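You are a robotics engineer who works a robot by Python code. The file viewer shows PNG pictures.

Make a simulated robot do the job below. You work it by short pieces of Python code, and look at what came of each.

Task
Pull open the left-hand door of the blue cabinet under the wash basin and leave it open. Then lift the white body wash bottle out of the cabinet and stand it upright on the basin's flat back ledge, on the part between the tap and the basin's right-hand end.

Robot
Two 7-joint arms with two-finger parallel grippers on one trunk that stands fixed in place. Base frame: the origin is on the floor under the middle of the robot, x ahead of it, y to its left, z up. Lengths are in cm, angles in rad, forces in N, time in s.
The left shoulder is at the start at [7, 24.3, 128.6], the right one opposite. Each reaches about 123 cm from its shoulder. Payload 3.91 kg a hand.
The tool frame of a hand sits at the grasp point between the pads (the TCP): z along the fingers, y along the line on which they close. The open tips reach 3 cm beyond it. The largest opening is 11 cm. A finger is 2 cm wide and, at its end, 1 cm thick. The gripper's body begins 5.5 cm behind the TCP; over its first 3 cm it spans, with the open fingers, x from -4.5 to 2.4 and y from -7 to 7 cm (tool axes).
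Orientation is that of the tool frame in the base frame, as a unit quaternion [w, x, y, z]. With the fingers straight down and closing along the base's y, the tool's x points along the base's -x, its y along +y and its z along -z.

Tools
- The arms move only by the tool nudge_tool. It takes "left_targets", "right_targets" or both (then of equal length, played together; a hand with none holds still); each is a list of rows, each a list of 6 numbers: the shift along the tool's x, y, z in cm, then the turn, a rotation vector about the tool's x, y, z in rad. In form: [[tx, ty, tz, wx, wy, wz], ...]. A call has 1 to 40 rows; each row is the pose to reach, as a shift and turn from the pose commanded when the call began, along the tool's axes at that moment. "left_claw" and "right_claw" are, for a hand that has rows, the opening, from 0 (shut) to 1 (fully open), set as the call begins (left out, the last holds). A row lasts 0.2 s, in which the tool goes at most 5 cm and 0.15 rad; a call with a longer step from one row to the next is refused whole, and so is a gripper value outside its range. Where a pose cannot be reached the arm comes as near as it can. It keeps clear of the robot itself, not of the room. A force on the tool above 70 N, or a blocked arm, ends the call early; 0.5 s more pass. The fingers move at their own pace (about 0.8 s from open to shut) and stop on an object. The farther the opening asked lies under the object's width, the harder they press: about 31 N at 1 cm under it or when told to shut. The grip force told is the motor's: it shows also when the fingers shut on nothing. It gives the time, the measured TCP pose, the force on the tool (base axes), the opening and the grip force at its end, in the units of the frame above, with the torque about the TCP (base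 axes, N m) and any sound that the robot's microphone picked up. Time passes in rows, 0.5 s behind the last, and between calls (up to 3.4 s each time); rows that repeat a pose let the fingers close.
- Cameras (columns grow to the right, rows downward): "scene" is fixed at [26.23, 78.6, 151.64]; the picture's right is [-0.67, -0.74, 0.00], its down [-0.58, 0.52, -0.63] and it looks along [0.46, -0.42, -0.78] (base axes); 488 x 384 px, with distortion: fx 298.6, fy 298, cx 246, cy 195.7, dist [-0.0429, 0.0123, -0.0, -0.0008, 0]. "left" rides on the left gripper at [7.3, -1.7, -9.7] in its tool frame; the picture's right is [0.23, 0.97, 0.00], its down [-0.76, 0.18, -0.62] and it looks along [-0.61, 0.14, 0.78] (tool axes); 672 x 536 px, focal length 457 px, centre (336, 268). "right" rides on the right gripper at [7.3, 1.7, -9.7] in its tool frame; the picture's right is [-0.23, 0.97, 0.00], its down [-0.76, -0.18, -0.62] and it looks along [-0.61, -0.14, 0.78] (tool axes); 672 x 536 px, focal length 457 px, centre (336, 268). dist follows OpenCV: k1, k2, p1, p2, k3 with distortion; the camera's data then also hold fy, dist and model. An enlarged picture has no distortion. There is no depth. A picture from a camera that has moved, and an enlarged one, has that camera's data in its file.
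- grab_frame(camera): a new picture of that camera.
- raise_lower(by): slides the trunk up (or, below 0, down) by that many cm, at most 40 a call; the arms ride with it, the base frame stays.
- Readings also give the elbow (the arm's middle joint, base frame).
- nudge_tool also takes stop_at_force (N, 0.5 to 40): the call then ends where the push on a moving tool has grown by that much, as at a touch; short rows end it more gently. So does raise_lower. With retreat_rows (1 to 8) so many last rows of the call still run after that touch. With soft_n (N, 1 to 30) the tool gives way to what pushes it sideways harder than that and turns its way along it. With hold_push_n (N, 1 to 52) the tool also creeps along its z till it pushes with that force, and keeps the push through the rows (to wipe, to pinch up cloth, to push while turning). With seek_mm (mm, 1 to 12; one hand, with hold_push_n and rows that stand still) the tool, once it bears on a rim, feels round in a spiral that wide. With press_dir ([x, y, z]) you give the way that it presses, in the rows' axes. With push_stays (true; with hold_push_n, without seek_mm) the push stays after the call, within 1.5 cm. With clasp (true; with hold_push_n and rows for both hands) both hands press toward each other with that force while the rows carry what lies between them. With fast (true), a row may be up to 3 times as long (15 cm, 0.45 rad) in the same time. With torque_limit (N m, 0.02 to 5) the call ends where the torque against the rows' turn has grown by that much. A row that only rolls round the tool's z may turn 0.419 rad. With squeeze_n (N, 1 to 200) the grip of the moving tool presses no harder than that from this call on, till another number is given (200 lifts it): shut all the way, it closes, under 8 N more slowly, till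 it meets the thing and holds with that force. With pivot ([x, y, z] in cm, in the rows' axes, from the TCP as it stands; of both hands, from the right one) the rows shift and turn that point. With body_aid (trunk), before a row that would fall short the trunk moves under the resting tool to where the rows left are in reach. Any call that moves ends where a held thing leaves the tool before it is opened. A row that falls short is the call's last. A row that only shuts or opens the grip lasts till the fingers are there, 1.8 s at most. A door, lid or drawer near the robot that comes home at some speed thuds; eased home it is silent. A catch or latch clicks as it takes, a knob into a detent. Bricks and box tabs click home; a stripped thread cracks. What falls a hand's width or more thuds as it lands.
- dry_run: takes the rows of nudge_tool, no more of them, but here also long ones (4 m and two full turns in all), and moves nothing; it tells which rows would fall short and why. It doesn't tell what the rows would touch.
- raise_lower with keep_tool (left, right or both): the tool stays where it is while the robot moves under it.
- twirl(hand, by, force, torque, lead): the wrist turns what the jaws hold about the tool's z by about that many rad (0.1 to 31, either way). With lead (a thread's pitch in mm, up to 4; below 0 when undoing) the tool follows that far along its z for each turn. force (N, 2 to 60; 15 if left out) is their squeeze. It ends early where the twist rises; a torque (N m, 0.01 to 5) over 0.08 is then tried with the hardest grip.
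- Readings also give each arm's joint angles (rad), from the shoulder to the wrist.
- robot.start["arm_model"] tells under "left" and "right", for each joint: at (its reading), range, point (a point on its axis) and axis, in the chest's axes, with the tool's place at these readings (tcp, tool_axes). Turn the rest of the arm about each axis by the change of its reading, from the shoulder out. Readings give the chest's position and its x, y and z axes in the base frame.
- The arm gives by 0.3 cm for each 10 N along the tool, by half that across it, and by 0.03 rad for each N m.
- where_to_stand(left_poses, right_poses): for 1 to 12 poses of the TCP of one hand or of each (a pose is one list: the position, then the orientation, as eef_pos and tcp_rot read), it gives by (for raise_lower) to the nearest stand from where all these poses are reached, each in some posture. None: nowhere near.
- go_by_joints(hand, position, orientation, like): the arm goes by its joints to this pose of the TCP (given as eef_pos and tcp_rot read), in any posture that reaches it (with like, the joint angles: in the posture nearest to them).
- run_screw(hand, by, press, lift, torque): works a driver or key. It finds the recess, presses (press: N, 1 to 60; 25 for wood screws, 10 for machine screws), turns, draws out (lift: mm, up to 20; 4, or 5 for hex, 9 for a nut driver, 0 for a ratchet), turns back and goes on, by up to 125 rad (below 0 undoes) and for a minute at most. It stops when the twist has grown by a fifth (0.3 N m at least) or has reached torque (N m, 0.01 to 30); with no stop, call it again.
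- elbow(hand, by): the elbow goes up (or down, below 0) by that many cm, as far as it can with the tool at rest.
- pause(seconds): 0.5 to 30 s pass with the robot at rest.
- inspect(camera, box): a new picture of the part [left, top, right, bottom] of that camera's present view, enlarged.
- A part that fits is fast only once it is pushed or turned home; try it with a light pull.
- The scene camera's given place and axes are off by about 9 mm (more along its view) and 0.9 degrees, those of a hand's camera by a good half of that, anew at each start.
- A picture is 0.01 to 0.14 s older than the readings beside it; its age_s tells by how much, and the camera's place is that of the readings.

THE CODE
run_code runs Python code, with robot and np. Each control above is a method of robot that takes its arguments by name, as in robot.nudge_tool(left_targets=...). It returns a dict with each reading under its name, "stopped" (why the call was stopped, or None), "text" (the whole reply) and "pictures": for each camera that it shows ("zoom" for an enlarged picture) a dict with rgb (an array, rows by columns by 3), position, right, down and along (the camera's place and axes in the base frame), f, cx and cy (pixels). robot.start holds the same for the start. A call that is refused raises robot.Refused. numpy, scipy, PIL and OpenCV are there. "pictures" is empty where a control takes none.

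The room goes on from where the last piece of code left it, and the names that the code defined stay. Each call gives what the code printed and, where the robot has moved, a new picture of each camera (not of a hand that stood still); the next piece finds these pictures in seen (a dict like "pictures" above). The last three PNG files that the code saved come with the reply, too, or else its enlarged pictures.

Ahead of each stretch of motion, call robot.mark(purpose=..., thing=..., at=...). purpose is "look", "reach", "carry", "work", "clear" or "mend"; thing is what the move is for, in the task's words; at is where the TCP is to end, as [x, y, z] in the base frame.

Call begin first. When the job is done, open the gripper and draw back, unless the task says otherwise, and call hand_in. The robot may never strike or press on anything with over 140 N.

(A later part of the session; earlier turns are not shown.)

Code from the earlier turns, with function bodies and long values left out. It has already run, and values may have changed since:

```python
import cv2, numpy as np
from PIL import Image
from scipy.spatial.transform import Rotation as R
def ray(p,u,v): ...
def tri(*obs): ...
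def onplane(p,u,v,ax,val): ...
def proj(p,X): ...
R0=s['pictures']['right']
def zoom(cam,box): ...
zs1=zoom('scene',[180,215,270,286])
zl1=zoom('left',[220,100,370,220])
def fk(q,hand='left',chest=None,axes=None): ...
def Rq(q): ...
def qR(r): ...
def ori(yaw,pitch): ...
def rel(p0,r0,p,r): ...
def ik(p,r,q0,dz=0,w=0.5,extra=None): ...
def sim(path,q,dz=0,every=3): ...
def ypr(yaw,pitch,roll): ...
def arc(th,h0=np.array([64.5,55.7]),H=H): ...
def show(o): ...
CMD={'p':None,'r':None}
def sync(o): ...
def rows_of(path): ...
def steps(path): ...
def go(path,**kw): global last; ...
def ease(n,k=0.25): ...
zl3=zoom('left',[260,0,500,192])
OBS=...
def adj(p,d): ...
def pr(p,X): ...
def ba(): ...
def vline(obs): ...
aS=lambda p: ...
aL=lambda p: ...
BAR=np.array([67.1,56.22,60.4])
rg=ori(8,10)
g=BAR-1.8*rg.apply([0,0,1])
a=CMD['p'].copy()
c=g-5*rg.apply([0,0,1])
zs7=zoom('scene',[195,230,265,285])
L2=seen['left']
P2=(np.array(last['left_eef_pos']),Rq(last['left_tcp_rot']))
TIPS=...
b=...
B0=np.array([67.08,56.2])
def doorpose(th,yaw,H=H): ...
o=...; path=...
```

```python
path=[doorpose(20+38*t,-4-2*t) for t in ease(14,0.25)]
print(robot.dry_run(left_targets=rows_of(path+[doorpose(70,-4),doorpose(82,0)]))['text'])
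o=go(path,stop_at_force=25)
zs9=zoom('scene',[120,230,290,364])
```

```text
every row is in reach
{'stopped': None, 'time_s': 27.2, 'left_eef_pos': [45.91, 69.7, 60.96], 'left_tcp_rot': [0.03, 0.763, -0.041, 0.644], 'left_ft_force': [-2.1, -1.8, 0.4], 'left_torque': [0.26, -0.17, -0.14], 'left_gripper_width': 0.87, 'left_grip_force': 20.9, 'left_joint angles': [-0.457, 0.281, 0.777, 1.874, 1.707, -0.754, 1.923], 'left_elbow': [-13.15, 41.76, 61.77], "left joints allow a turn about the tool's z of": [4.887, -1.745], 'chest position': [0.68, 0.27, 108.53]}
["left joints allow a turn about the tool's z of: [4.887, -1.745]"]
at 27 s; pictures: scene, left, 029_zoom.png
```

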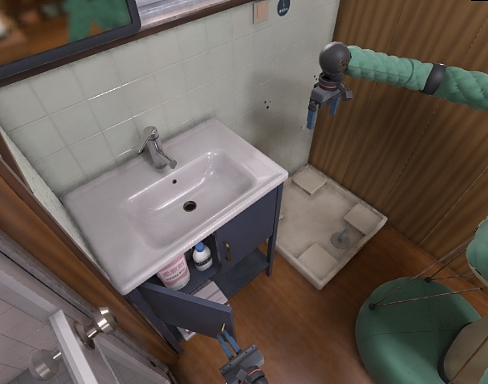

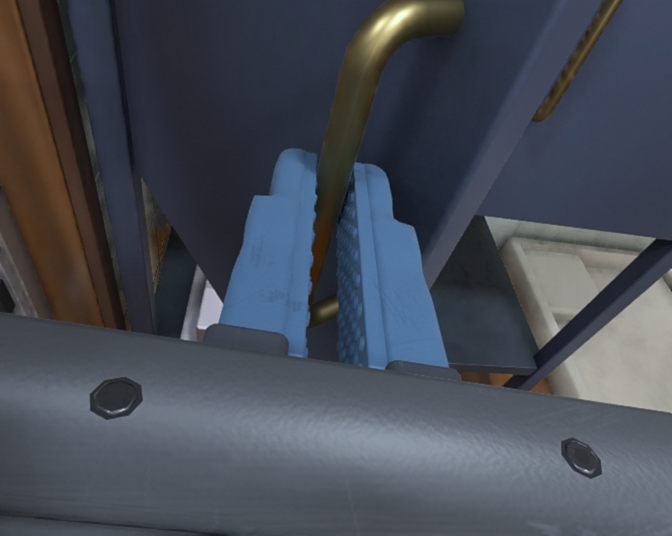

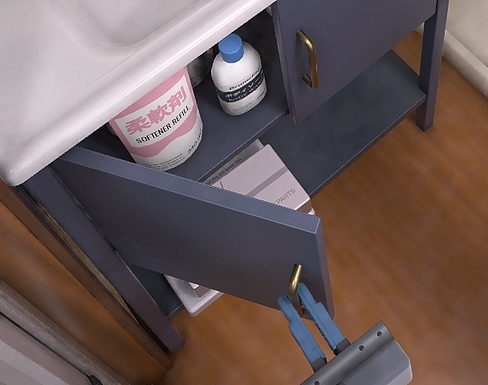

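```python
path=[doorpose(58+24*t,-6+2*t) for t in ease(10,0.3)]
o=go(path,stop_at_force=14)
zs10=zoom('scene',[160,310,250,381])
zs11=zoom('scene',[170,228,234,278])
```

```text
{'stopped': None, 'time_s': 31.7, 'left_eef_pos': [43.31, 79.51, 60.8], 'left_tcp_rot': [0.022, 0.765, -0.033, 0.643], 'left_ft_force': [-0.1, -0.9, -0.1], 'left_torque': [0.27, -0.14, -0.09], 'left_gripper_width': 0.87, 'left_grip_force': 20.8, 'left_joint angles': [-0.435, 0.36, 0.878, 1.717, 1.81, -0.843, 1.85], 'left_elbow': [-11.66, 45.91, 62.56], "left joints allow a turn about the tool's z of": [4.887, -1.745], 'chest position': [0.75, 0.41, 108.51]}
["left joints allow a turn about the tool's z of: [4.887, -1.745]"]
at 32 s; pictures: scene, left, 032_zoom.png, 033_zoom.png
```

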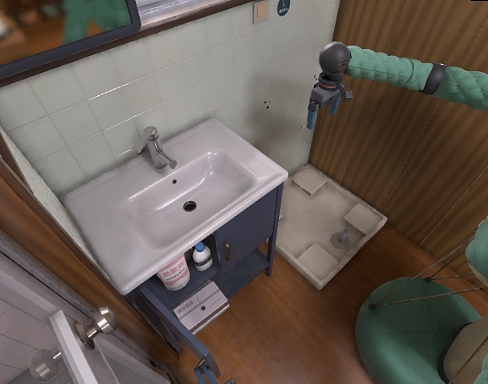

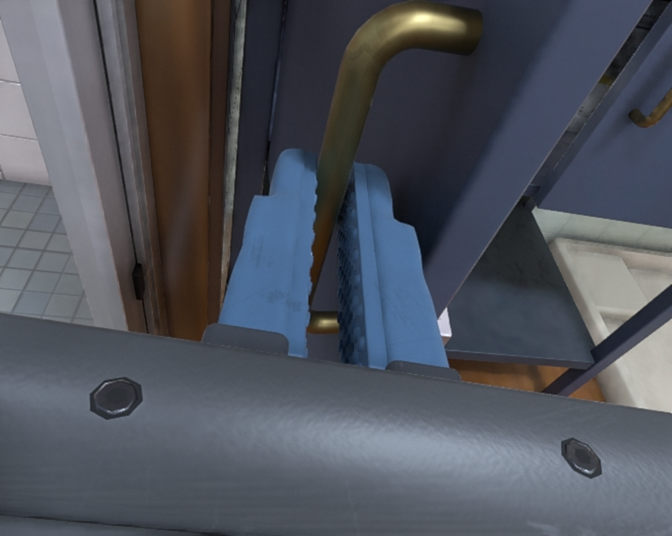

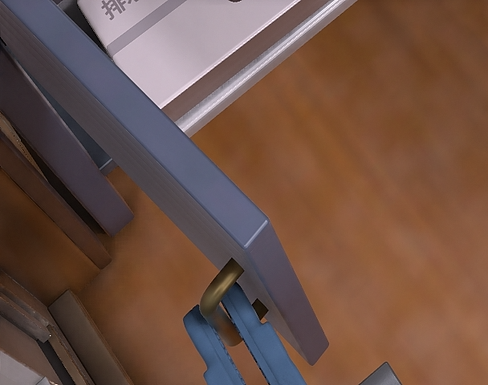

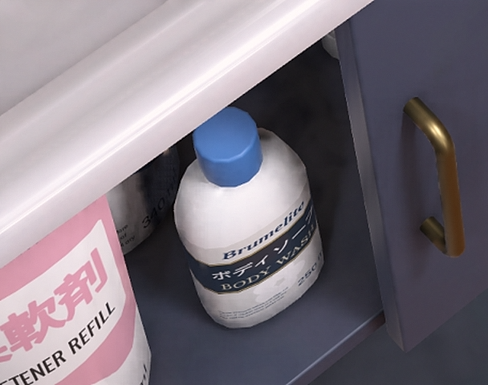

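```python
z=aS(zs11)
for x in (70.8,71.2): print('floor edge',onplane(z,383,312,0,x),onplane(z,290,380,0,x),onplane(z,386,338,0,x))
for h in (45.5,46.5): print('base',[onplane(z,u,v,2,h) for u,v in((212,318),(237,328),(280,315),(311,290),(324,262))])
print('R door edge',onplane(z,406,350,0,69.1),onplane(z,388,335,0,70.9))
print('rim under',[onplane(z,u,v,0,67.3) for u,v in((375,0),(100,195))])
for x in (75,76,77,78,79): print('cap top',onplane(z,225,133,0,x))
z=aS(zs9)
print('pouch',[onplane(z,u,v,2,46) for u,v in((140,166),(170,170),(192,155),(203,133))])
z=aS(zs10)
print('door edge',onplane(z,246,248,2,77),onplane(z,268,221,2,77),onplane(z,312,367,2,43.6),onplane(z,329,344,2,43.6))
```

```text
floor edge [70.8  53.37 45.49] [70.8  59.15 46.1 ] [70.8  53.45 42.54]
floor edge [71.2  53.14 44.52] [71.2  58.98 45.13] [71.2  53.22 41.54]
base [array([76.28, 59.98, 45.5 ]), array([75.01, 59.36, 45.5 ]), array([74.13, 57.34, 45.5 ]), array([74.17, 55.35, 45.5 ]), array([74.95, 53.91, 45.5 ])]
base [array([75.82, 60.16, 46.5 ]), array([74.56, 59.54, 46.5 ]), array([73.69, 57.54, 46.5 ]), array([73.72, 55.57, 46.5 ]), array([74.5 , 54.14, 46.5 ])]
R door edge [69.1  53.4  43.83] [70.9  53.25 42.44]
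rim under [array([67.3 , 53.48, 78.61]), array([67.3 , 66.03, 78.82])]
cap top [75.   57.39 62.84]
cap top [76.   56.95 61.  ]
cap top [77.   56.51 59.15]
cap top [78.   56.07 57.3 ]
cap top [79.   55.63 55.45]
pouch [array([77.28, 72.75, 46.  ]), array([74.24, 70.15, 46.  ]), array([74.  , 66.88, 46.  ]), array([75.54, 64.07, 46.  ])]
door edge [43.32 76.81 77.  ] [43.53 75.47 77.  ] [43.   76.87 43.6 ] [43.25 75.38 43.6 ]
at 32 s; pictures: none, as the robot has not moved
```

```python
from scipy.interpolate import CubicSpline, PchipInterpolator
def spline(W,n,k=0.25,pch=True):
    W=np.array(W,float);d=np.r_[0,np.cumsum(np.linalg.norm(np.diff(W[:,:3],axis=0),axis=1))]
    f=(PchipInterpolator if pch else CubicSpline)(d/d[-1],W)
    return [(w[:3],ori(w[3],w[4])) for w in f(ease(n,k))]
a=CMD['p'].copy();r=CMD['r']
path=[(a+r.apply(v),r) for v in([0,-.1,0],[0,-.25,0],[0,-.3,-.3],[0,-.35,-1.3],[0,-.4,-2.8],[0,-.4,-4.3],[0,-.2,-5.3])]
robot.mark(purpose='clear',thing='handle of the left-hand cabinet door',at=path[-1][0].tolist())
o=go(path,left_claw=0.17)
a=CMD['p'].copy()
path=spline([[*a,-4,10],[36.8,75,60.8,0,9],[39,67,60.8,4,7],[47,62.5,60.8,2,4],[62,61,60.5,-10,2]],22)
print(steps(path));d=robot.dry_run(left_targets=rows_of(path));print(d['text'])
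def clear(path,seg,pts):
    A,B=np.array(seg);m=[]
    for p,r in path:
        for v,rad in pts:
            X=(p+r.apply(v))[:2];t=np.clip((X-A)@(B-A)/((B-A)@(B-A)),0,1);m.append(np.linalg.norm(X-A-t*(B-A))-rad)
    return round(min(m),2)
HP=[([0,y,z],0) for y in(-3.6,0,3.6) for z in(3,0,-3)]+[([0,y,z],0) for y in(-7,7) for z in(-5.5,-8.5,-11)]+[([0,0,-19],5.5)]
cl=clear(path,[[43.2,75.4],[70,79]],HP);print('door clearance',cl)
if 'every row' in d['text'] and cl>1.5 and not o['stopped']:
    robot.mark(purpose='reach',thing='white body wash bottle',at=[75.2,57.4,58.5])
    o=go(path,left_claw=0.44)
```

```text
{'stopped': None, 'time_s': 33.9, 'left_eef_pos': [38.17, 80.04, 61.9], 'left_tcp_rot': [0.021, 0.767, -0.027, 0.641], 'left_ft_force': [0.2, -1.2, 0.5], 'left_torque': [0.03, -0.02, -0.01], 'left_gripper_width': 1.89, 'left_grip_force': 0.0, 'left_joint angles': [-0.499, 0.332, 0.946, 1.754, 1.848, -0.881, 1.85], 'left_elbow': [-15.09, 44.86, 63.59], "left joints allow a turn about the tool's z of": [4.887, -1.745], 'chest position': [0.7, 0.39, 108.51]}
["left joints allow a turn about the tool's z of: [4.887, -1.745]"]
(np.float64(2.310953763116371), 0.03341615693388528)
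every row is in reach
door clearance 2.48
{'stopped': None, 'time_s': 38.6, 'left_eef_pos': [61.92, 61.08, 60.78], 'left_tcp_rot': [0.059, 0.717, -0.062, 0.692], 'left_ft_force': [0.5, 0.3, 0.4], 'left_torque': [0.01, 0.01, 0.0], 'left_gripper_width': 4.91, 'left_grip_force': 0.0, 'left_joint angles': [-0.201, 0.246, 0.585, 1.787, 1.639, -0.698, 1.868], 'left_elbow': [-0.1, 39.46, 57.1], "left joints allow a turn about the tool's z of": [4.887, -1.92], 'chest position': [0.71, 0.06, 108.56]}
["left joints allow a turn about the tool's z of: [4.887, -1.92]"]
at 39 s; pictures: scene, left
```

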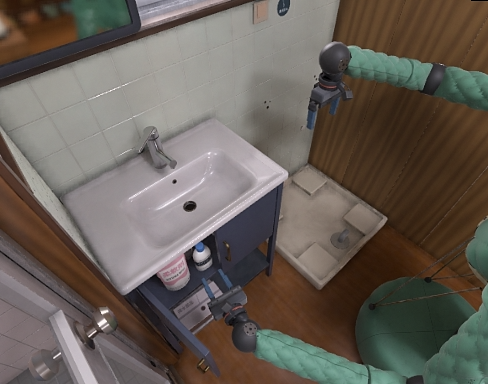

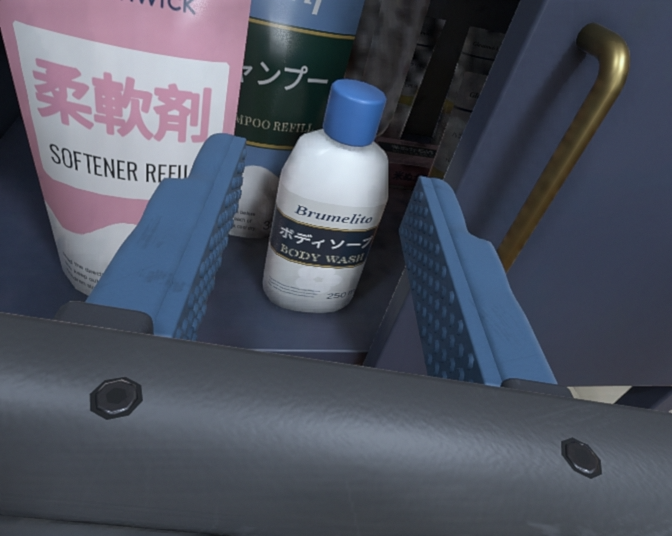

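```python
L3=seen['left'];P3=(np.array(last['left_eef_pos']),Rq(last['left_tcp_rot']))
zl5=zoom('left',[170,60,510,331])
zs12=zoom('scene',[150,232,240,303])
zs13=zoom('scene',[150,105,300,223])
```

```text
at 39 s; pictures: 039_zoom.png, 040_zoom.png, 041_zoom.png
```

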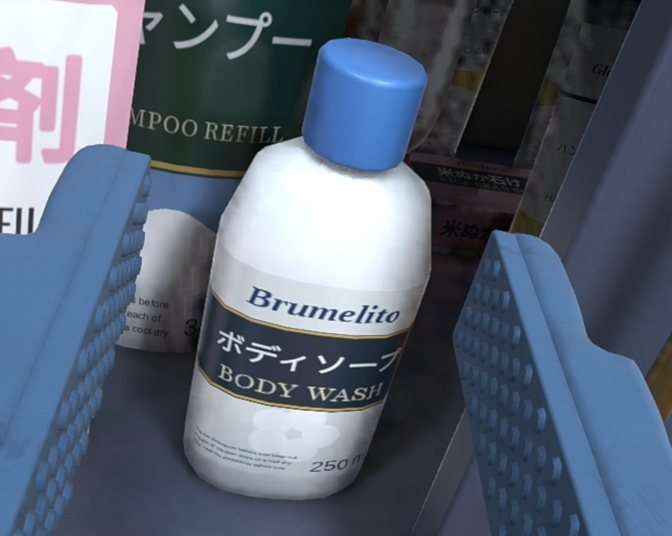

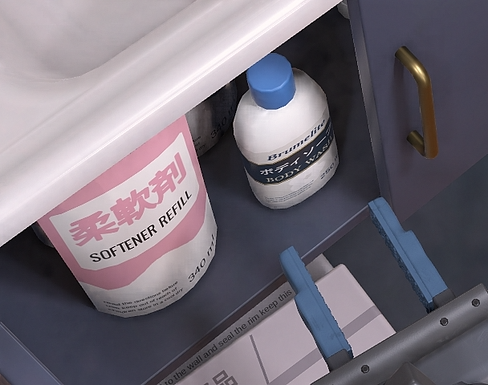

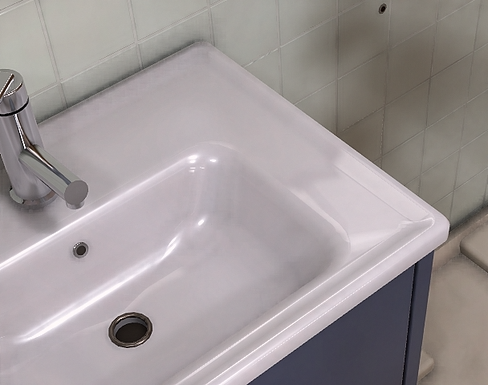

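```python
OBS['cap']=[('s',zs11,225,134),('l',zl5,373,61)]
OBS['B']=[('s',zs11,227,256),('l',zl5,258,296)]
OBS['two']=[('s',zs11,301,281),('l',zl5,317,467)]
OBS['S']=[('s',zs12,95,256),('l',L3,55,155)]
OBS['Rfoot'].append(('l',L3,589,38))
TIPS+=[('s',zs12,P3,4.91,-1,292,246),('s',zs12,P3,4.91,1,368,204),('l',L3,P3,4.91,-1,246,139),('l',L3,P3,4.91,1,420,176)]
DS,DL=ba()
zl=aL(zl5);zs=aS(zs11)
CAP=tri((zs,225,134),(zl,373,61))[0];print(CAP)
def nearaxis(p,u,v,c):
    o,d=ray(p,u,v);t=((c[:2]-o[:2])@d[:2])/(d[:2]@d[:2]);X=o+t*d;return round(np.linalg.norm(X[:2]-c[:2]),2),round(X[2],2)
for uv in((319,52),(428,75),(303,135),(405,155),(260,152),(428,187),(220,222),(431,262),(184,440),(360,470)): print(uv,nearaxis(zl,*uv,CAP))
def oncyl(p,u,v,c,r):
    o,d=ray(p,u,v);e=o[:2]-c[:2];A=d[:2]@d[:2];B=2*e@d[:2];C=e@e-r*r;t=(-B-np.sqrt(B*B-4*A*C))/2/A;return (o+t*d).round(2)
print('cap bottom',oncyl(zl,355,169,CAP,1.4),'base',oncyl(zl,270,499,CAP,2.7),oncyl(zs,262,323,CAP,2.7))
print('pouch edge',[onplane(aL(L3),250,0,0,x) for x in(75,76,77)],[onplane(aS(zs12),186,114,0,x) for x in(75,76,77)], vline([(aL(L3),250,0),(aL(L3),235,130),(aS(zs12),186,114),(aS(zs12),205,185)]))
print('door inner edge',onplane(aL(L3),520,0,0,70.7),onplane(aL(L3),444,178,0,70.7),onplane(aL(L3),364,362,0,70.7))
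```

```text
cost 57.17576739702165 [-0.455 -0.113  0.088  0.005 -0.012 -0.013  0.152  0.723  0.773  0.007
  0.006 -0.01  -0.138  0.119 -0.23 ]
Lfoot [69.24 56.25 65.49]
Rfoot [69.26 51.16 65.61]
dbL [69.13 53.77 43.59]
dbR [69.11 53.35 43.6 ]
Lbot [67.1  56.16 54.99]
Lfoot2 [68.94 56.21 54.73]
hb [68.84 80.5  43.31]
hbR [69.59 26.55 43.2 ]
dot [70.55 64.71 23.03]
boxc [67.04 75.19 24.01]
drain [86.42 52.41 68.95]
cap [76.63 56.79 59.61]
B [74.79 58.86 52.96]
two [74.32 55.6  46.57]
S [76.21 71.71 53.7 ]
[76.63 56.78 59.61]
(319, 52) (np.float64(1.47), np.float64(59.46))
(428, 75) (np.float64(1.51), np.float64(59.69))
(303, 135) (np.float64(1.37), np.float64(57.1))
(405, 155) (np.float64(1.57), np.float64(57.39))
(260, 152) (np.float64(2.46), np.float64(56.33))
(428, 187) (np.float64(2.48), np.float64(56.72))
(220, 222) (np.float64(3.21), np.float64(53.88))
(431, 262) (np.float64(3.3), np.float64(54.54))
(184, 440) (np.float64(3.05), np.float64(44.78))
(360, 470) (np.float64(3.47), np.float64(45.71))
cap bottom [75.23 56.9  57.13] base [73.94 57.03 45.26] [74.37 58.25 45.32]
pouch edge [array([75.  , 62.93, 62.99]), array([76.  , 62.88, 62.78]), array([77.  , 62.83, 62.58])] [array([75.  , 63.42, 64.41]), array([76. , 63.1, 62.6]), array([77.  , 62.78, 60.8 ])] (array([77.3 , 62.85]), array([ 0.03, -0.02,  0.16, -0.16]))
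door inner edge [70.7  53.52 65.91] [70.7  53.39 58.35] [70.7  53.25 44.15]
at 39 s; pictures: none, as the robot has not moved
```

```python
rb=ori(-22,2);gb=np.array([76.65,56.8,58.25])-1.5*rb.apply([0,0,1]);print(gb)
a=CMD['p'].copy();m=gb-5.5*rb.apply([0,0,1])
path=spline([[*a,-10,2],[m[0],m[1],58.6,-20,2],[*gb,-22,2]],12,0.3,pch=False)
def boxdist(path,pt,w):
    out=[]
    for p,r in path:
        v=r.inv().apply(np.r_[pt,p[2]]-p);y,z=abs(v[1]),v[2]
        out.append(min(np.hypot(max(y0-y,0,y-y1),max(z0-z,0,z-z1)) for y0,y1,z0,z1 in((w/2,w/2+1.1,.5,3),(w/2,w/2+1.9,-5,.6),(0,w/2+2.4,-5.5,-4.5),(0,7,-11,-5.5))))
    return round(min(out),2)
OB={'door in':[70.9,53.4],'door out':[69.1,53.4],'handle':[67,51.6],'pouch e':[77,62.8],'pouch f':[75.3,66],'door face':[69.1,51.5]}
print({k:boxdist(path,v,4.9) for k,v in OB.items()},'cap',boxdist(path,[76.65,56.8],4.9),clear(path,[[43.2,75.4],[70,79]],HP))
d=robot.dry_run(left_targets=rows_of(path));print(d['text'])
if 'every row' in d['text'] and min(boxdist(path,v,4.9) for v in OB.values())>0.8:
    robot.mark(purpose='reach',thing='white body wash bottle',at=gb.tolist())
    o=go(path,stop_at_force=4)
    zs14=zoom('scene',[165,228,255,299])
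```

```text
[75.26007144 57.36156759 58.30234925]
{'door in': np.float64(0.96), 'door out': np.float64(1.16), 'handle': np.float64(1.44), 'pouch e': np.float64(1.3), 'pouch f': np.float64(2.52), 'door face': np.float64(2.12)} cap 2.37 4.73
every row is in reach
{'stopped': None, 'time_s': 44.6, 'left_eef_pos': [75.29, 57.58, 58.42], 'left_tcp_rot': [0.13, 0.705, -0.139, 0.683], 'left_ft_force': [0.4, -0.8, 0.7], 'left_torque': [-0.02, 0.0, 0.0], 'left_gripper_width': 4.91, 'left_grip_force': 0.0, 'left_joint angles': [0.038, 0.312, 0.44, 1.511, 1.703, -0.833, 1.73], 'left_elbow': [12.35, 42.43, 57.83], "left joints allow a turn about the tool's z of": [4.712, -1.222], 'chest position': [0.84, 0.27, 108.49]}
["left joints allow a turn about the tool's z of: [4.712, -1.222]"]
at 45 s; pictures: scene, left, 044_zoom.png
```

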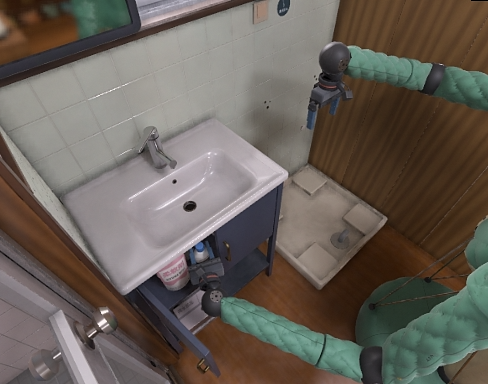

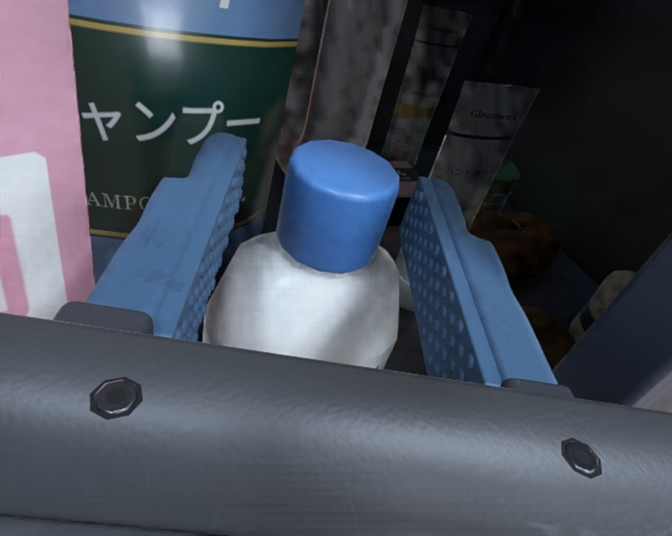

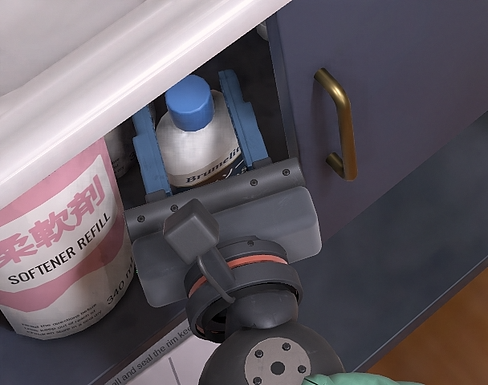

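```python
L4=seen['left'];P4=(np.array(last['left_eef_pos']),Rq(last['left_tcp_rot']))
X,e=tri((aS(zs14),187,95),(aL(L4),344,167),(aL(zl5),373,61));ct=P4[1].inv().apply(X-P4[0]);print(X,e,ct)
z=aS(zs13)
for h in (80,81):
    print(h,'wall',onplane(z,40,123,2,h),onplane(z,201,40,2,h),'bowl back',onplane(z,40,232,2,h),onplane(z,120,185,2,h),onplane(z,195,143,2,h),'FR',onplane(z,447,222,2,h),'tap',onplane(z,33,192,2,h))
print('right edge by R0',[onplane(R0,560,150,2,h) for h in (79,80,81)])
if abs(ct[1])<0.5 and 0.7<ct[0]<1.7 and ct[2]<2.1:
    robot.mark(purpose='reach',thing='white body wash bottle',at=gb.tolist())
    o=go([(CMD['p']+CMD['r'].apply([0,0.15,0]),CMD['r'])]*6,left_claw=0,squeeze_n=30)
```

```text
[76.61 56.84 59.58] [0.03, 0.04, 0.06] [1.21009307 0.18550774 1.46180082]
80 wall [109.14  47.05  80.  ] [109.42  24.32  80.  ] bowl back [94.73 55.77 80.  ] [95.02 45.89 80.  ] [95.05 36.01 80.  ] FR [68.57 23.88 80.  ] tap [100.17  53.32  80.  ]
81 wall [107.99  47.49  81.  ] [108.27  25.08  81.  ] bowl back [93.78 56.09 81.  ] [94.07 46.35 81.  ] [94.09 36.61 81.  ] FR [67.98 24.64 81.  ] tap [99.14 53.68 81.  ]
right edge by R0 [array([88.55, 22.19, 79.  ]), array([87.99, 21.79, 80.  ]), array([87.44, 21.39, 81.  ])]
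{'stopped': None, 'time_s': 45.9, 'left_eef_pos': [75.19, 57.5, 58.28], 'left_tcp_rot': [0.131, 0.705, -0.139, 0.683], 'left_ft_force': [0.0, 0.2, 0.6], 'left_mean force': [-0.07, -0.23, 0.55], 'left_torque': [0.08, -0.07, -0.03], 'left_gripper_width': 2.76, 'left_grip_force': 30.3, 'left_joint angles': [0.037, 0.311, 0.44, 1.513, 1.703, -0.831, 1.731], 'left_elbow': [11.92, 42.08, 57.6], "left joints allow a turn about the tool's z of": [4.712, -1.222], 'chest position': [0.83, 0.26, 108.49]}
["left joints allow a turn about the tool's z of: [4.712, -1.222]"]
at 46 s; pictures: scene, left
```

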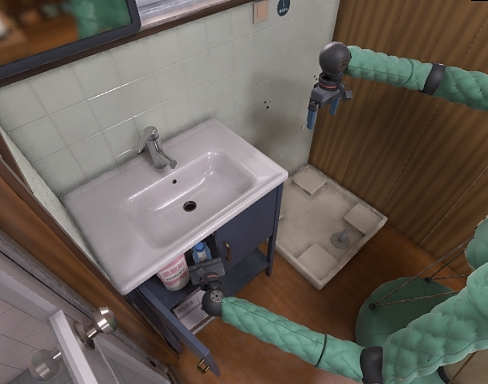

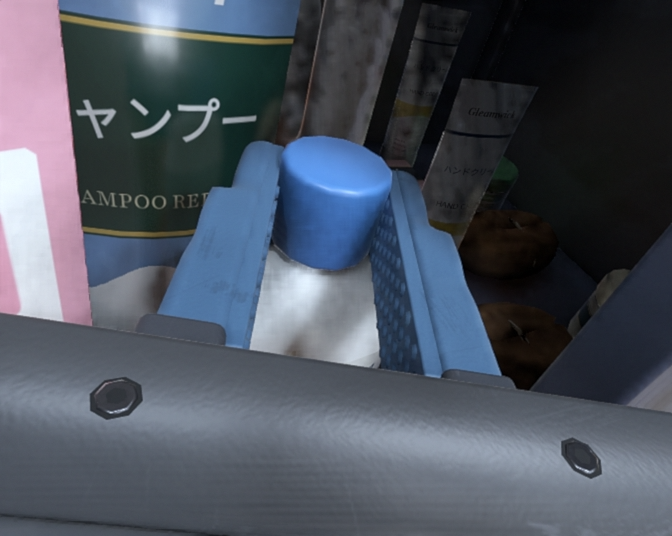

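```python
ZG=last['left_eef_pos'][2];RG=Rq(last['left_tcp_rot'])
a=CMD['p'].copy();zd=CMD['r'].apply([0,0,1])
path=[(a+[0,0,.4],CMD['r']),(a+[0,0.05,1.2],CMD['r']),(a+[-.3,.25,1.9],CMD['r'])]
b=path[-1][0]
W=[[*b,-22,2],[70,59.8,60.8,-20,2],[63.5,60.6,61.5,-12,2],[58,59,66,-4,2],[56.8,56.5,74,0,2]]
path+=spline(W,16,0.25)
print(steps(path));d=robot.dry_run(left_targets=rows_of(path));print(d['text'])
cs=np.array([(p+r.apply([0,0,1.5]))[:2] for p,r in path])
print({k:(boxdist(path,v,2.8),round(np.linalg.norm(cs-v,axis=1).min()-3.25,2)) for k,v in OB.items()},clear(path,[[43.2,75.4],[70,79]],HP))
robot.mark(purpose='carry',thing='white body wash bottle',at=[100.5,38,93.5])
if 'every row' in d['text']: o=go(path)
```

```text
(np.float64(2.362544511224462), 0.050275357185042155)
every row is in reach
{'door in': (np.float64(1.86), np.float64(2.51)), 'door out': (np.float64(1.28), np.float64(3.07)), 'handle': (np.float64(1.29), np.float64(5.2)), 'pouch e': (np.float64(2.31), np.float64(2.17)), 'pouch f': (np.float64(2.58), np.float64(4.39)), 'door face': (np.float64(2.07), np.float64(4.87))} 4.64
{'stopped': None, 'time_s': 50.1, 'left_eef_pos': [56.87, 56.62, 74.04], 'left_tcp_rot': [-0.003, 0.718, 0.0, 0.696], 'left_ft_force': [-0.2, -0.8, -2.3], 'left_torque': [0.0, 0.07, 0.02], 'left_gripper_width': 2.76, 'left_grip_force': 30.7, 'left_joint angles': [-0.269, 0.166, 0.628, 2.166, 1.126, -0.635, 2.428], 'left_elbow': [-4.21, 35.19, 56.47], "left joints allow a turn about the tool's z of": [6.283, -0.873], 'chest position': [0.62, 0.15, 108.5]}
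["left joints allow a turn about the tool's z of: [6.283, -0.873]"]
at 50 s; pictures: scene, left
```

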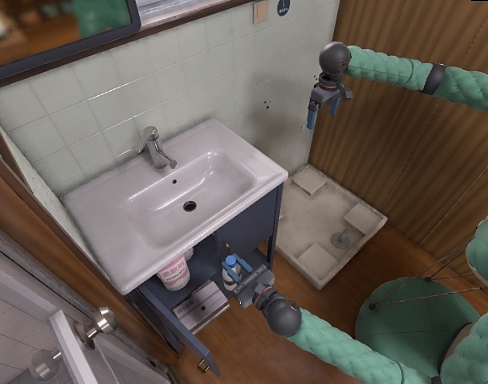

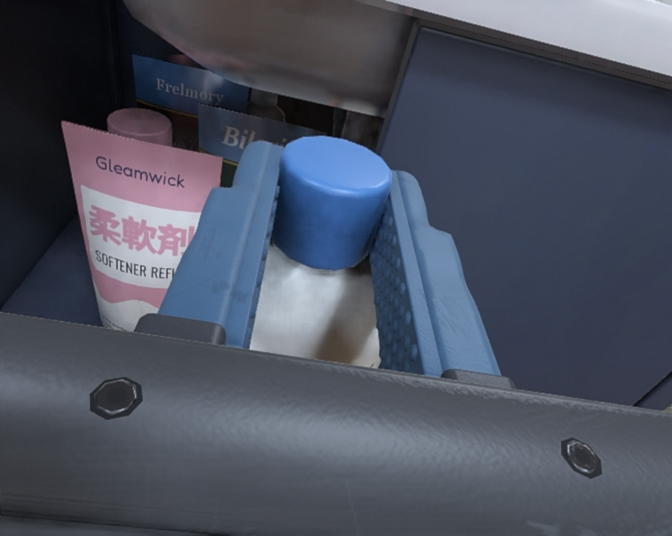

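```python
o=robot.raise_lower(by=25);show(o);sync(o)
rp=ori(-8,2);T=np.array([101.5,38,96.0])-1.5*rp.apply([0,0,1]);print(T)
a=CMD['p'].copy()
path=spline([[*a,0,2],[72,46.5,99.8,-4,2],[88,40,99,-7,2],[97,38.5,97.6,-8,2],[*T,-8,2]],20,0.3)
print(steps(path));d=robot.dry_run(left_targets=rows_of(path+[(T-[0,0,4],rp)]));print(d['text'])
sim(path,o['left_joint angles'],5,5)
if 'every row' in d['text'] and a[2]>97.5 and o['left_gripper_width']>2.5:
    o=go(path)
    zs15=zoom('scene',[130,85,280,203])
```

```text
{'stopped': None, 'time_s': 53.7, 'left_eef_pos': [56.87, 56.81, 99.01], 'left_tcp_rot': [-0.003, 0.717, 0.0, 0.697], 'left_ft_force': [0.3, -0.4, -2.4], 'left_torque': [-0.01, 0.06, -0.01], 'left_gripper_width': 2.76, 'left_grip_force': 30.8, 'left_joint angles': [-0.271, 0.162, 0.632, 2.166, 1.129, -0.639, 2.423], 'left_elbow': [-4.03, 35.26, 81.66], 'chest position': [1.04, 0.17, 133.46]}
[100.01550276  38.20863248  96.05234925]
(np.float64(3.1226997263696017), 0.01160257798575735)
every row is in reach
4 [ 64.  51. 100.] [-0.13  0.13  0.52  2.12  0.97 -0.68  2.48] e 0.0 el [ 3. 33. 80.] wr [ 45.  52. 100.]
9 [ 77.  44. 100.] [ 0.09  0.07  0.37  1.95  0.8  -0.68  2.48] e 0.0 el [15. 29. 80.] wr [ 58.  46. 100.]
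14 [92. 39. 99.] [ 0.32  0.06  0.27  1.64  0.78 -0.59  2.41] e 0.0 el [27. 29. 83.] wr [73. 42. 99.]
19 [100.  38.  96.] [ 0.44  0.1   0.2   1.4   0.88 -0.47  2.31] e 0.0 el [33. 30. 87.] wr [81. 41. 97.]
{'stopped': None, 'time_s': 58.3, 'left_eef_pos': [100.12, 38.17, 95.97], 'left_tcp_rot': [0.048, 0.719, -0.049, 0.691], 'left_ft_force': [0.4, -0.2, -3.2], 'left_torque': [0.02, 0.06, 0.03], 'left_gripper_width': 2.76, 'left_grip_force': 31.0, 'left_joint angles': [0.428, 0.091, 0.202, 1.44, 0.846, -0.489, 2.344], 'left_elbow': [32.78, 29.96, 86.15], "left joints allow a turn about the tool's z of": [6.283, -1.047], 'chest position': [1.37, 0.14, 133.46]}
["left joints allow a turn about the tool's z of: [6.283, -1.047]"]
at 58 s; pictures: scene, right, left, 054_zoom.png
```

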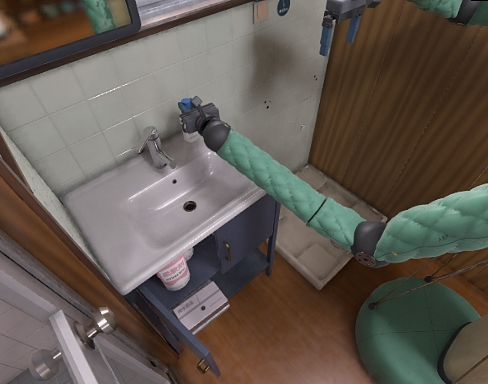

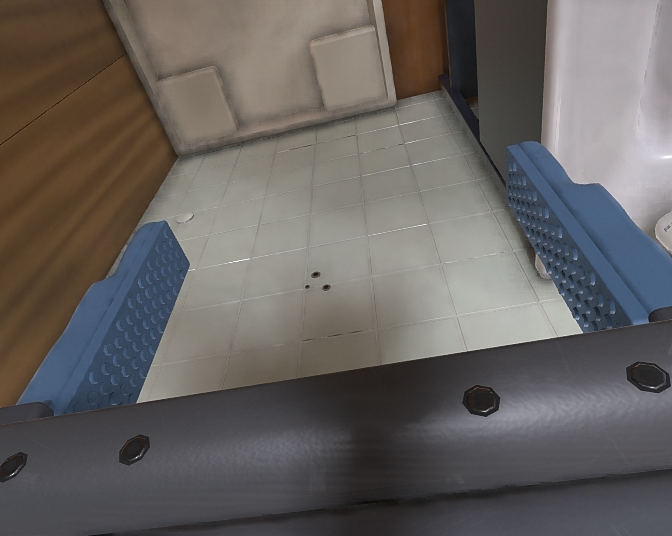

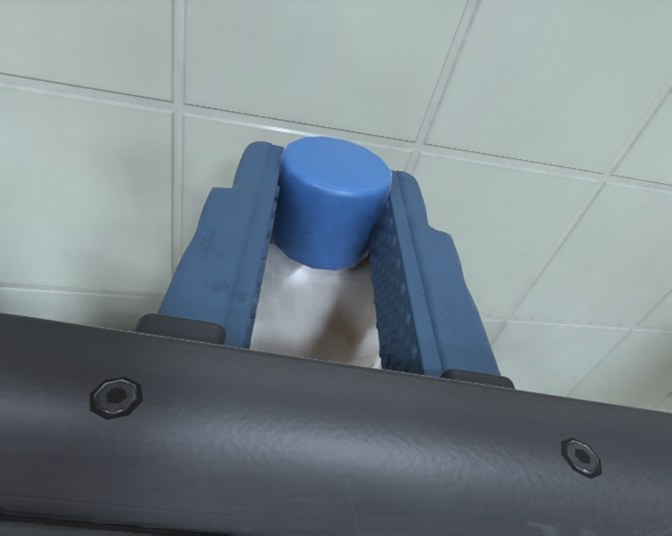

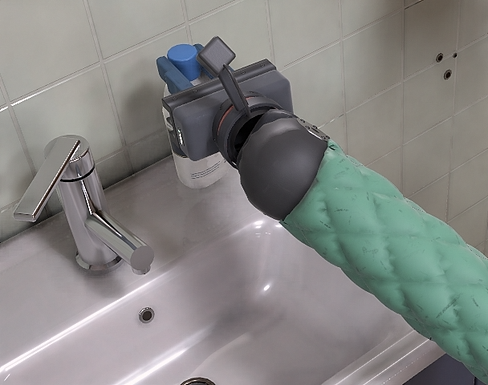

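```python
P5=(np.array(last['left_eef_pos']),Rq(last['left_tcp_rot']));R5=seen['right'];L5=seen['left']
capw=P5[0]+P5[1].apply([1.33,0.05,1.5]);print(capw,pr(aS(zs15),capw))
print('tilt',(P5[1]*RG.inv()).apply([0,0,1]))
print('tile x',tri((aS(zs15),102,62),(aL(L5),178,108)))
print('overflow', [onplane(R5,543,150,2,h) for h in(78,79,80,81)],[onplane(aS(zs13),330,133,2,h) for h in (78,79,80,81)])
im=zs13['rgb'].copy()
for h,col in((79,(255,0,0)),(80.5,(0,160,0))):
    pts=np.array([pr(aS(zs13),[capw[0]+2.9*np.cos(t),capw[1]+2.9*np.sin(t),h]) for t in np.linspace(0,6.28,30)])
    cv2.polylines(im,[pts.astype(np.int32)],True,col,1)
Image.fromarray(im).resize((976,770)).save('fp.png')
```

```text
[101.65027582  37.90969053  97.23960423] [188.13654501  51.24805723]
tilt [0.00773948 0.00546288 0.99995513]
tile x (array([110.77,  43.07,  93.72]), [0.01, 0.01])
overflow [array([91.35, 22.93, 78.  ]), array([90.81, 22.56, 79.  ]), array([90.27, 22.2 , 80.  ]), array([89.73, 21.83, 81.  ])] [array([88.17, 22.26, 78.  ]), array([87.33, 23.03, 79.  ]), array([86.5, 23.8, 80. ]), array([85.66, 24.57, 81.  ])]
at 58 s; pictures: fp.png
```

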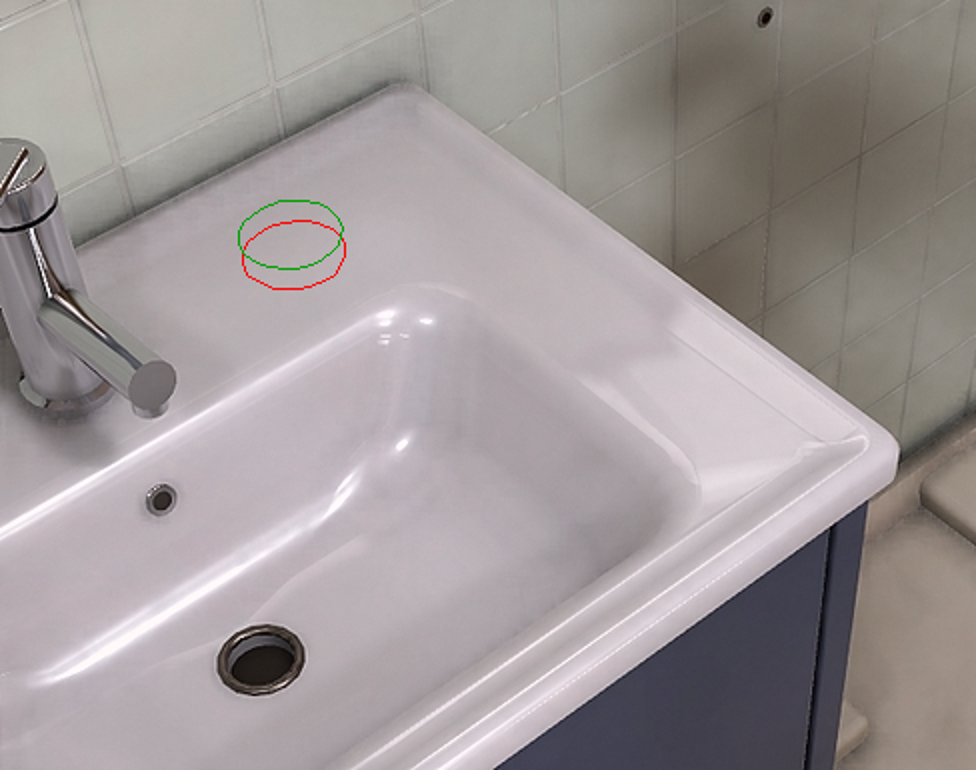

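```python
a=CMD['p'].copy();r=CMD['r']
path=[(a+np.array([0.6,0,-2.0])*t,R.from_rotvec(np.array([0.005,-0.007,0])*t)*r) for t in(.25,.5,.75,1)]
b,r2=path[-1]
path+=[(b-[0,0,0.18*i],r2) for i in range(1,22)]
robot.mark(purpose='carry',thing='white body wash bottle',at=[float(b[0]),float(b[1]),92.5])
o=go(path,stop_at_force=3)
zs16=zoom('scene',[155,90,245,161])
```

```text
{'stopped': "stopped in row 12 (left hand): the force on the tool changed by as much as was asked; the commanded pose now lies on the row's line, as far along as the tool got", 'time_s': 61.2, 'left_eef_pos': [100.59, 37.98, 92.99], 'left_tcp_rot': [0.045, 0.718, -0.051, 0.693], 'left_ft_force': [0.7, 1.0, -0.8], 'left_torque': [0.03, -0.03, 0.01], 'left_gripper_width': 2.76, 'left_grip_force': 30.9, 'left_joint angles': [0.422, 0.112, 0.169, 1.381, 0.939, -0.424, 2.264], 'left_elbow': [32.24, 30.9, 86.24], "left joints allow a turn about the tool's z of": [6.283, -1.222], 'chest position': [1.37, 0.15, 133.46]}
["left joints allow a turn about the tool's z of: [6.283, -1.222]", "stopped in row 12 (left hand): the force on the tool changed by as much as was asked; the commanded pose now lies on the row's line, as far along as the tool got"]
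at 61 s; pictures: scene, left, 057_zoom.png
```

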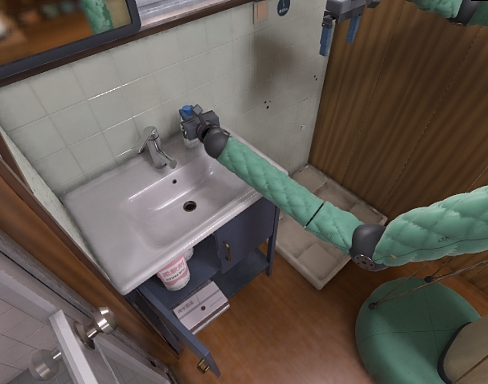

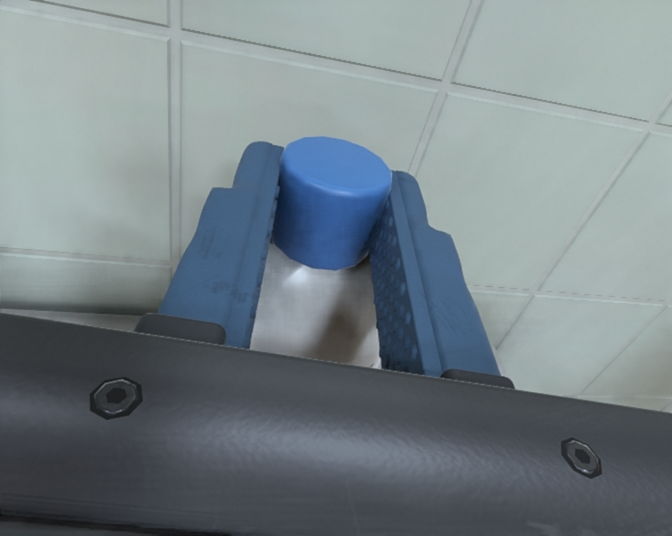

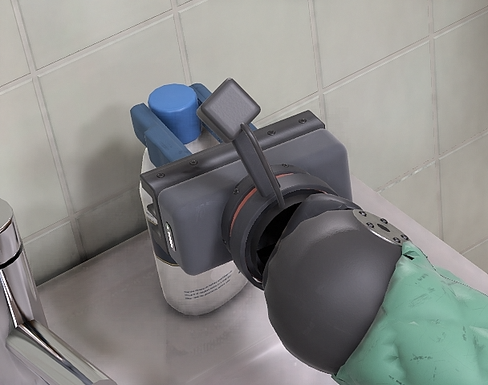

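```python
a=CMD['p'].copy();r=CMD['r'];zd=r.apply([0,0,1])
path=[(a,r)]*3+[(a-zd*22*t+np.array([0,0,7*t*t]),r) for t in ease(12,0.4)]
robot.mark(purpose='clear',thing='white body wash bottle',at=path[-1][0].tolist())
o=go(path,left_claw=0.7)
zs17=zoom('scene',[130,85,280,203])
zs18=zoom('scene',[110,226,310,384])
```

```text
{'stopped': None, 'time_s': 65.7, 'left_eef_pos': [78.63, 40.93, 100.74], 'left_tcp_rot': [0.049, 0.718, -0.054, 0.693], 'left_ft_force': [0.1, 0.7, -0.3], 'left_torque': [0.02, 0.0, 0.01], 'left_gripper_width': 7.64, 'left_grip_force': 0.1, 'left_joint angles': [0.106, 0.07, 0.333, 1.969, 0.799, -0.707, 2.491], 'left_elbow': [16.22, 29.29, 80.38], "left joints allow a turn about the tool's z of": [6.283, -0.698], 'chest position': [1.19, 0.11, 133.59]}
["left joints allow a turn about the tool's z of: [6.283, -0.698]"]
at 66 s; pictures: scene, left, 060_zoom.png, 061_zoom.png
```

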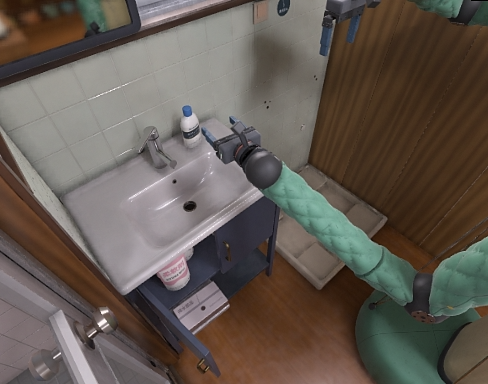

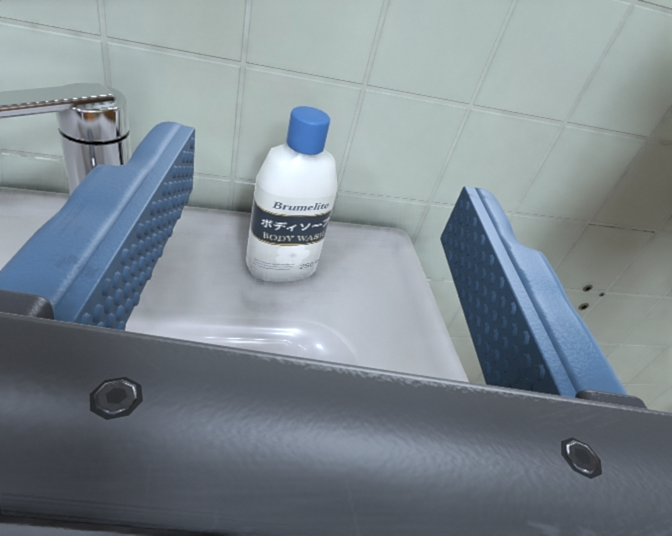

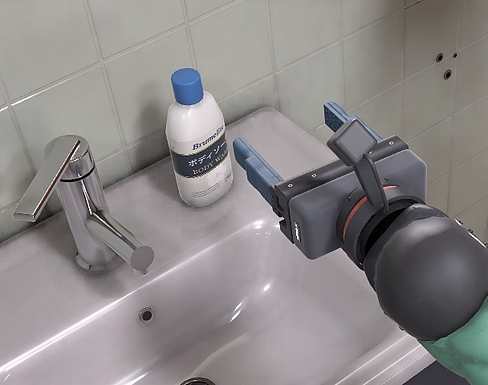

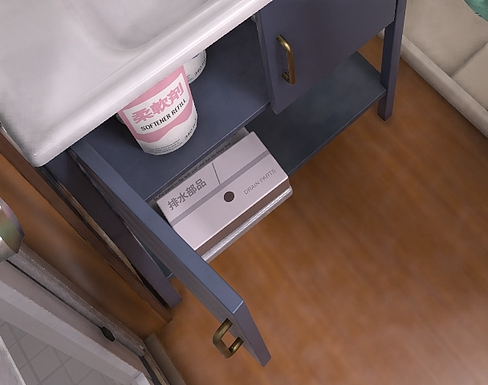

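Request:
hand_in()

```text
Handed in.
```

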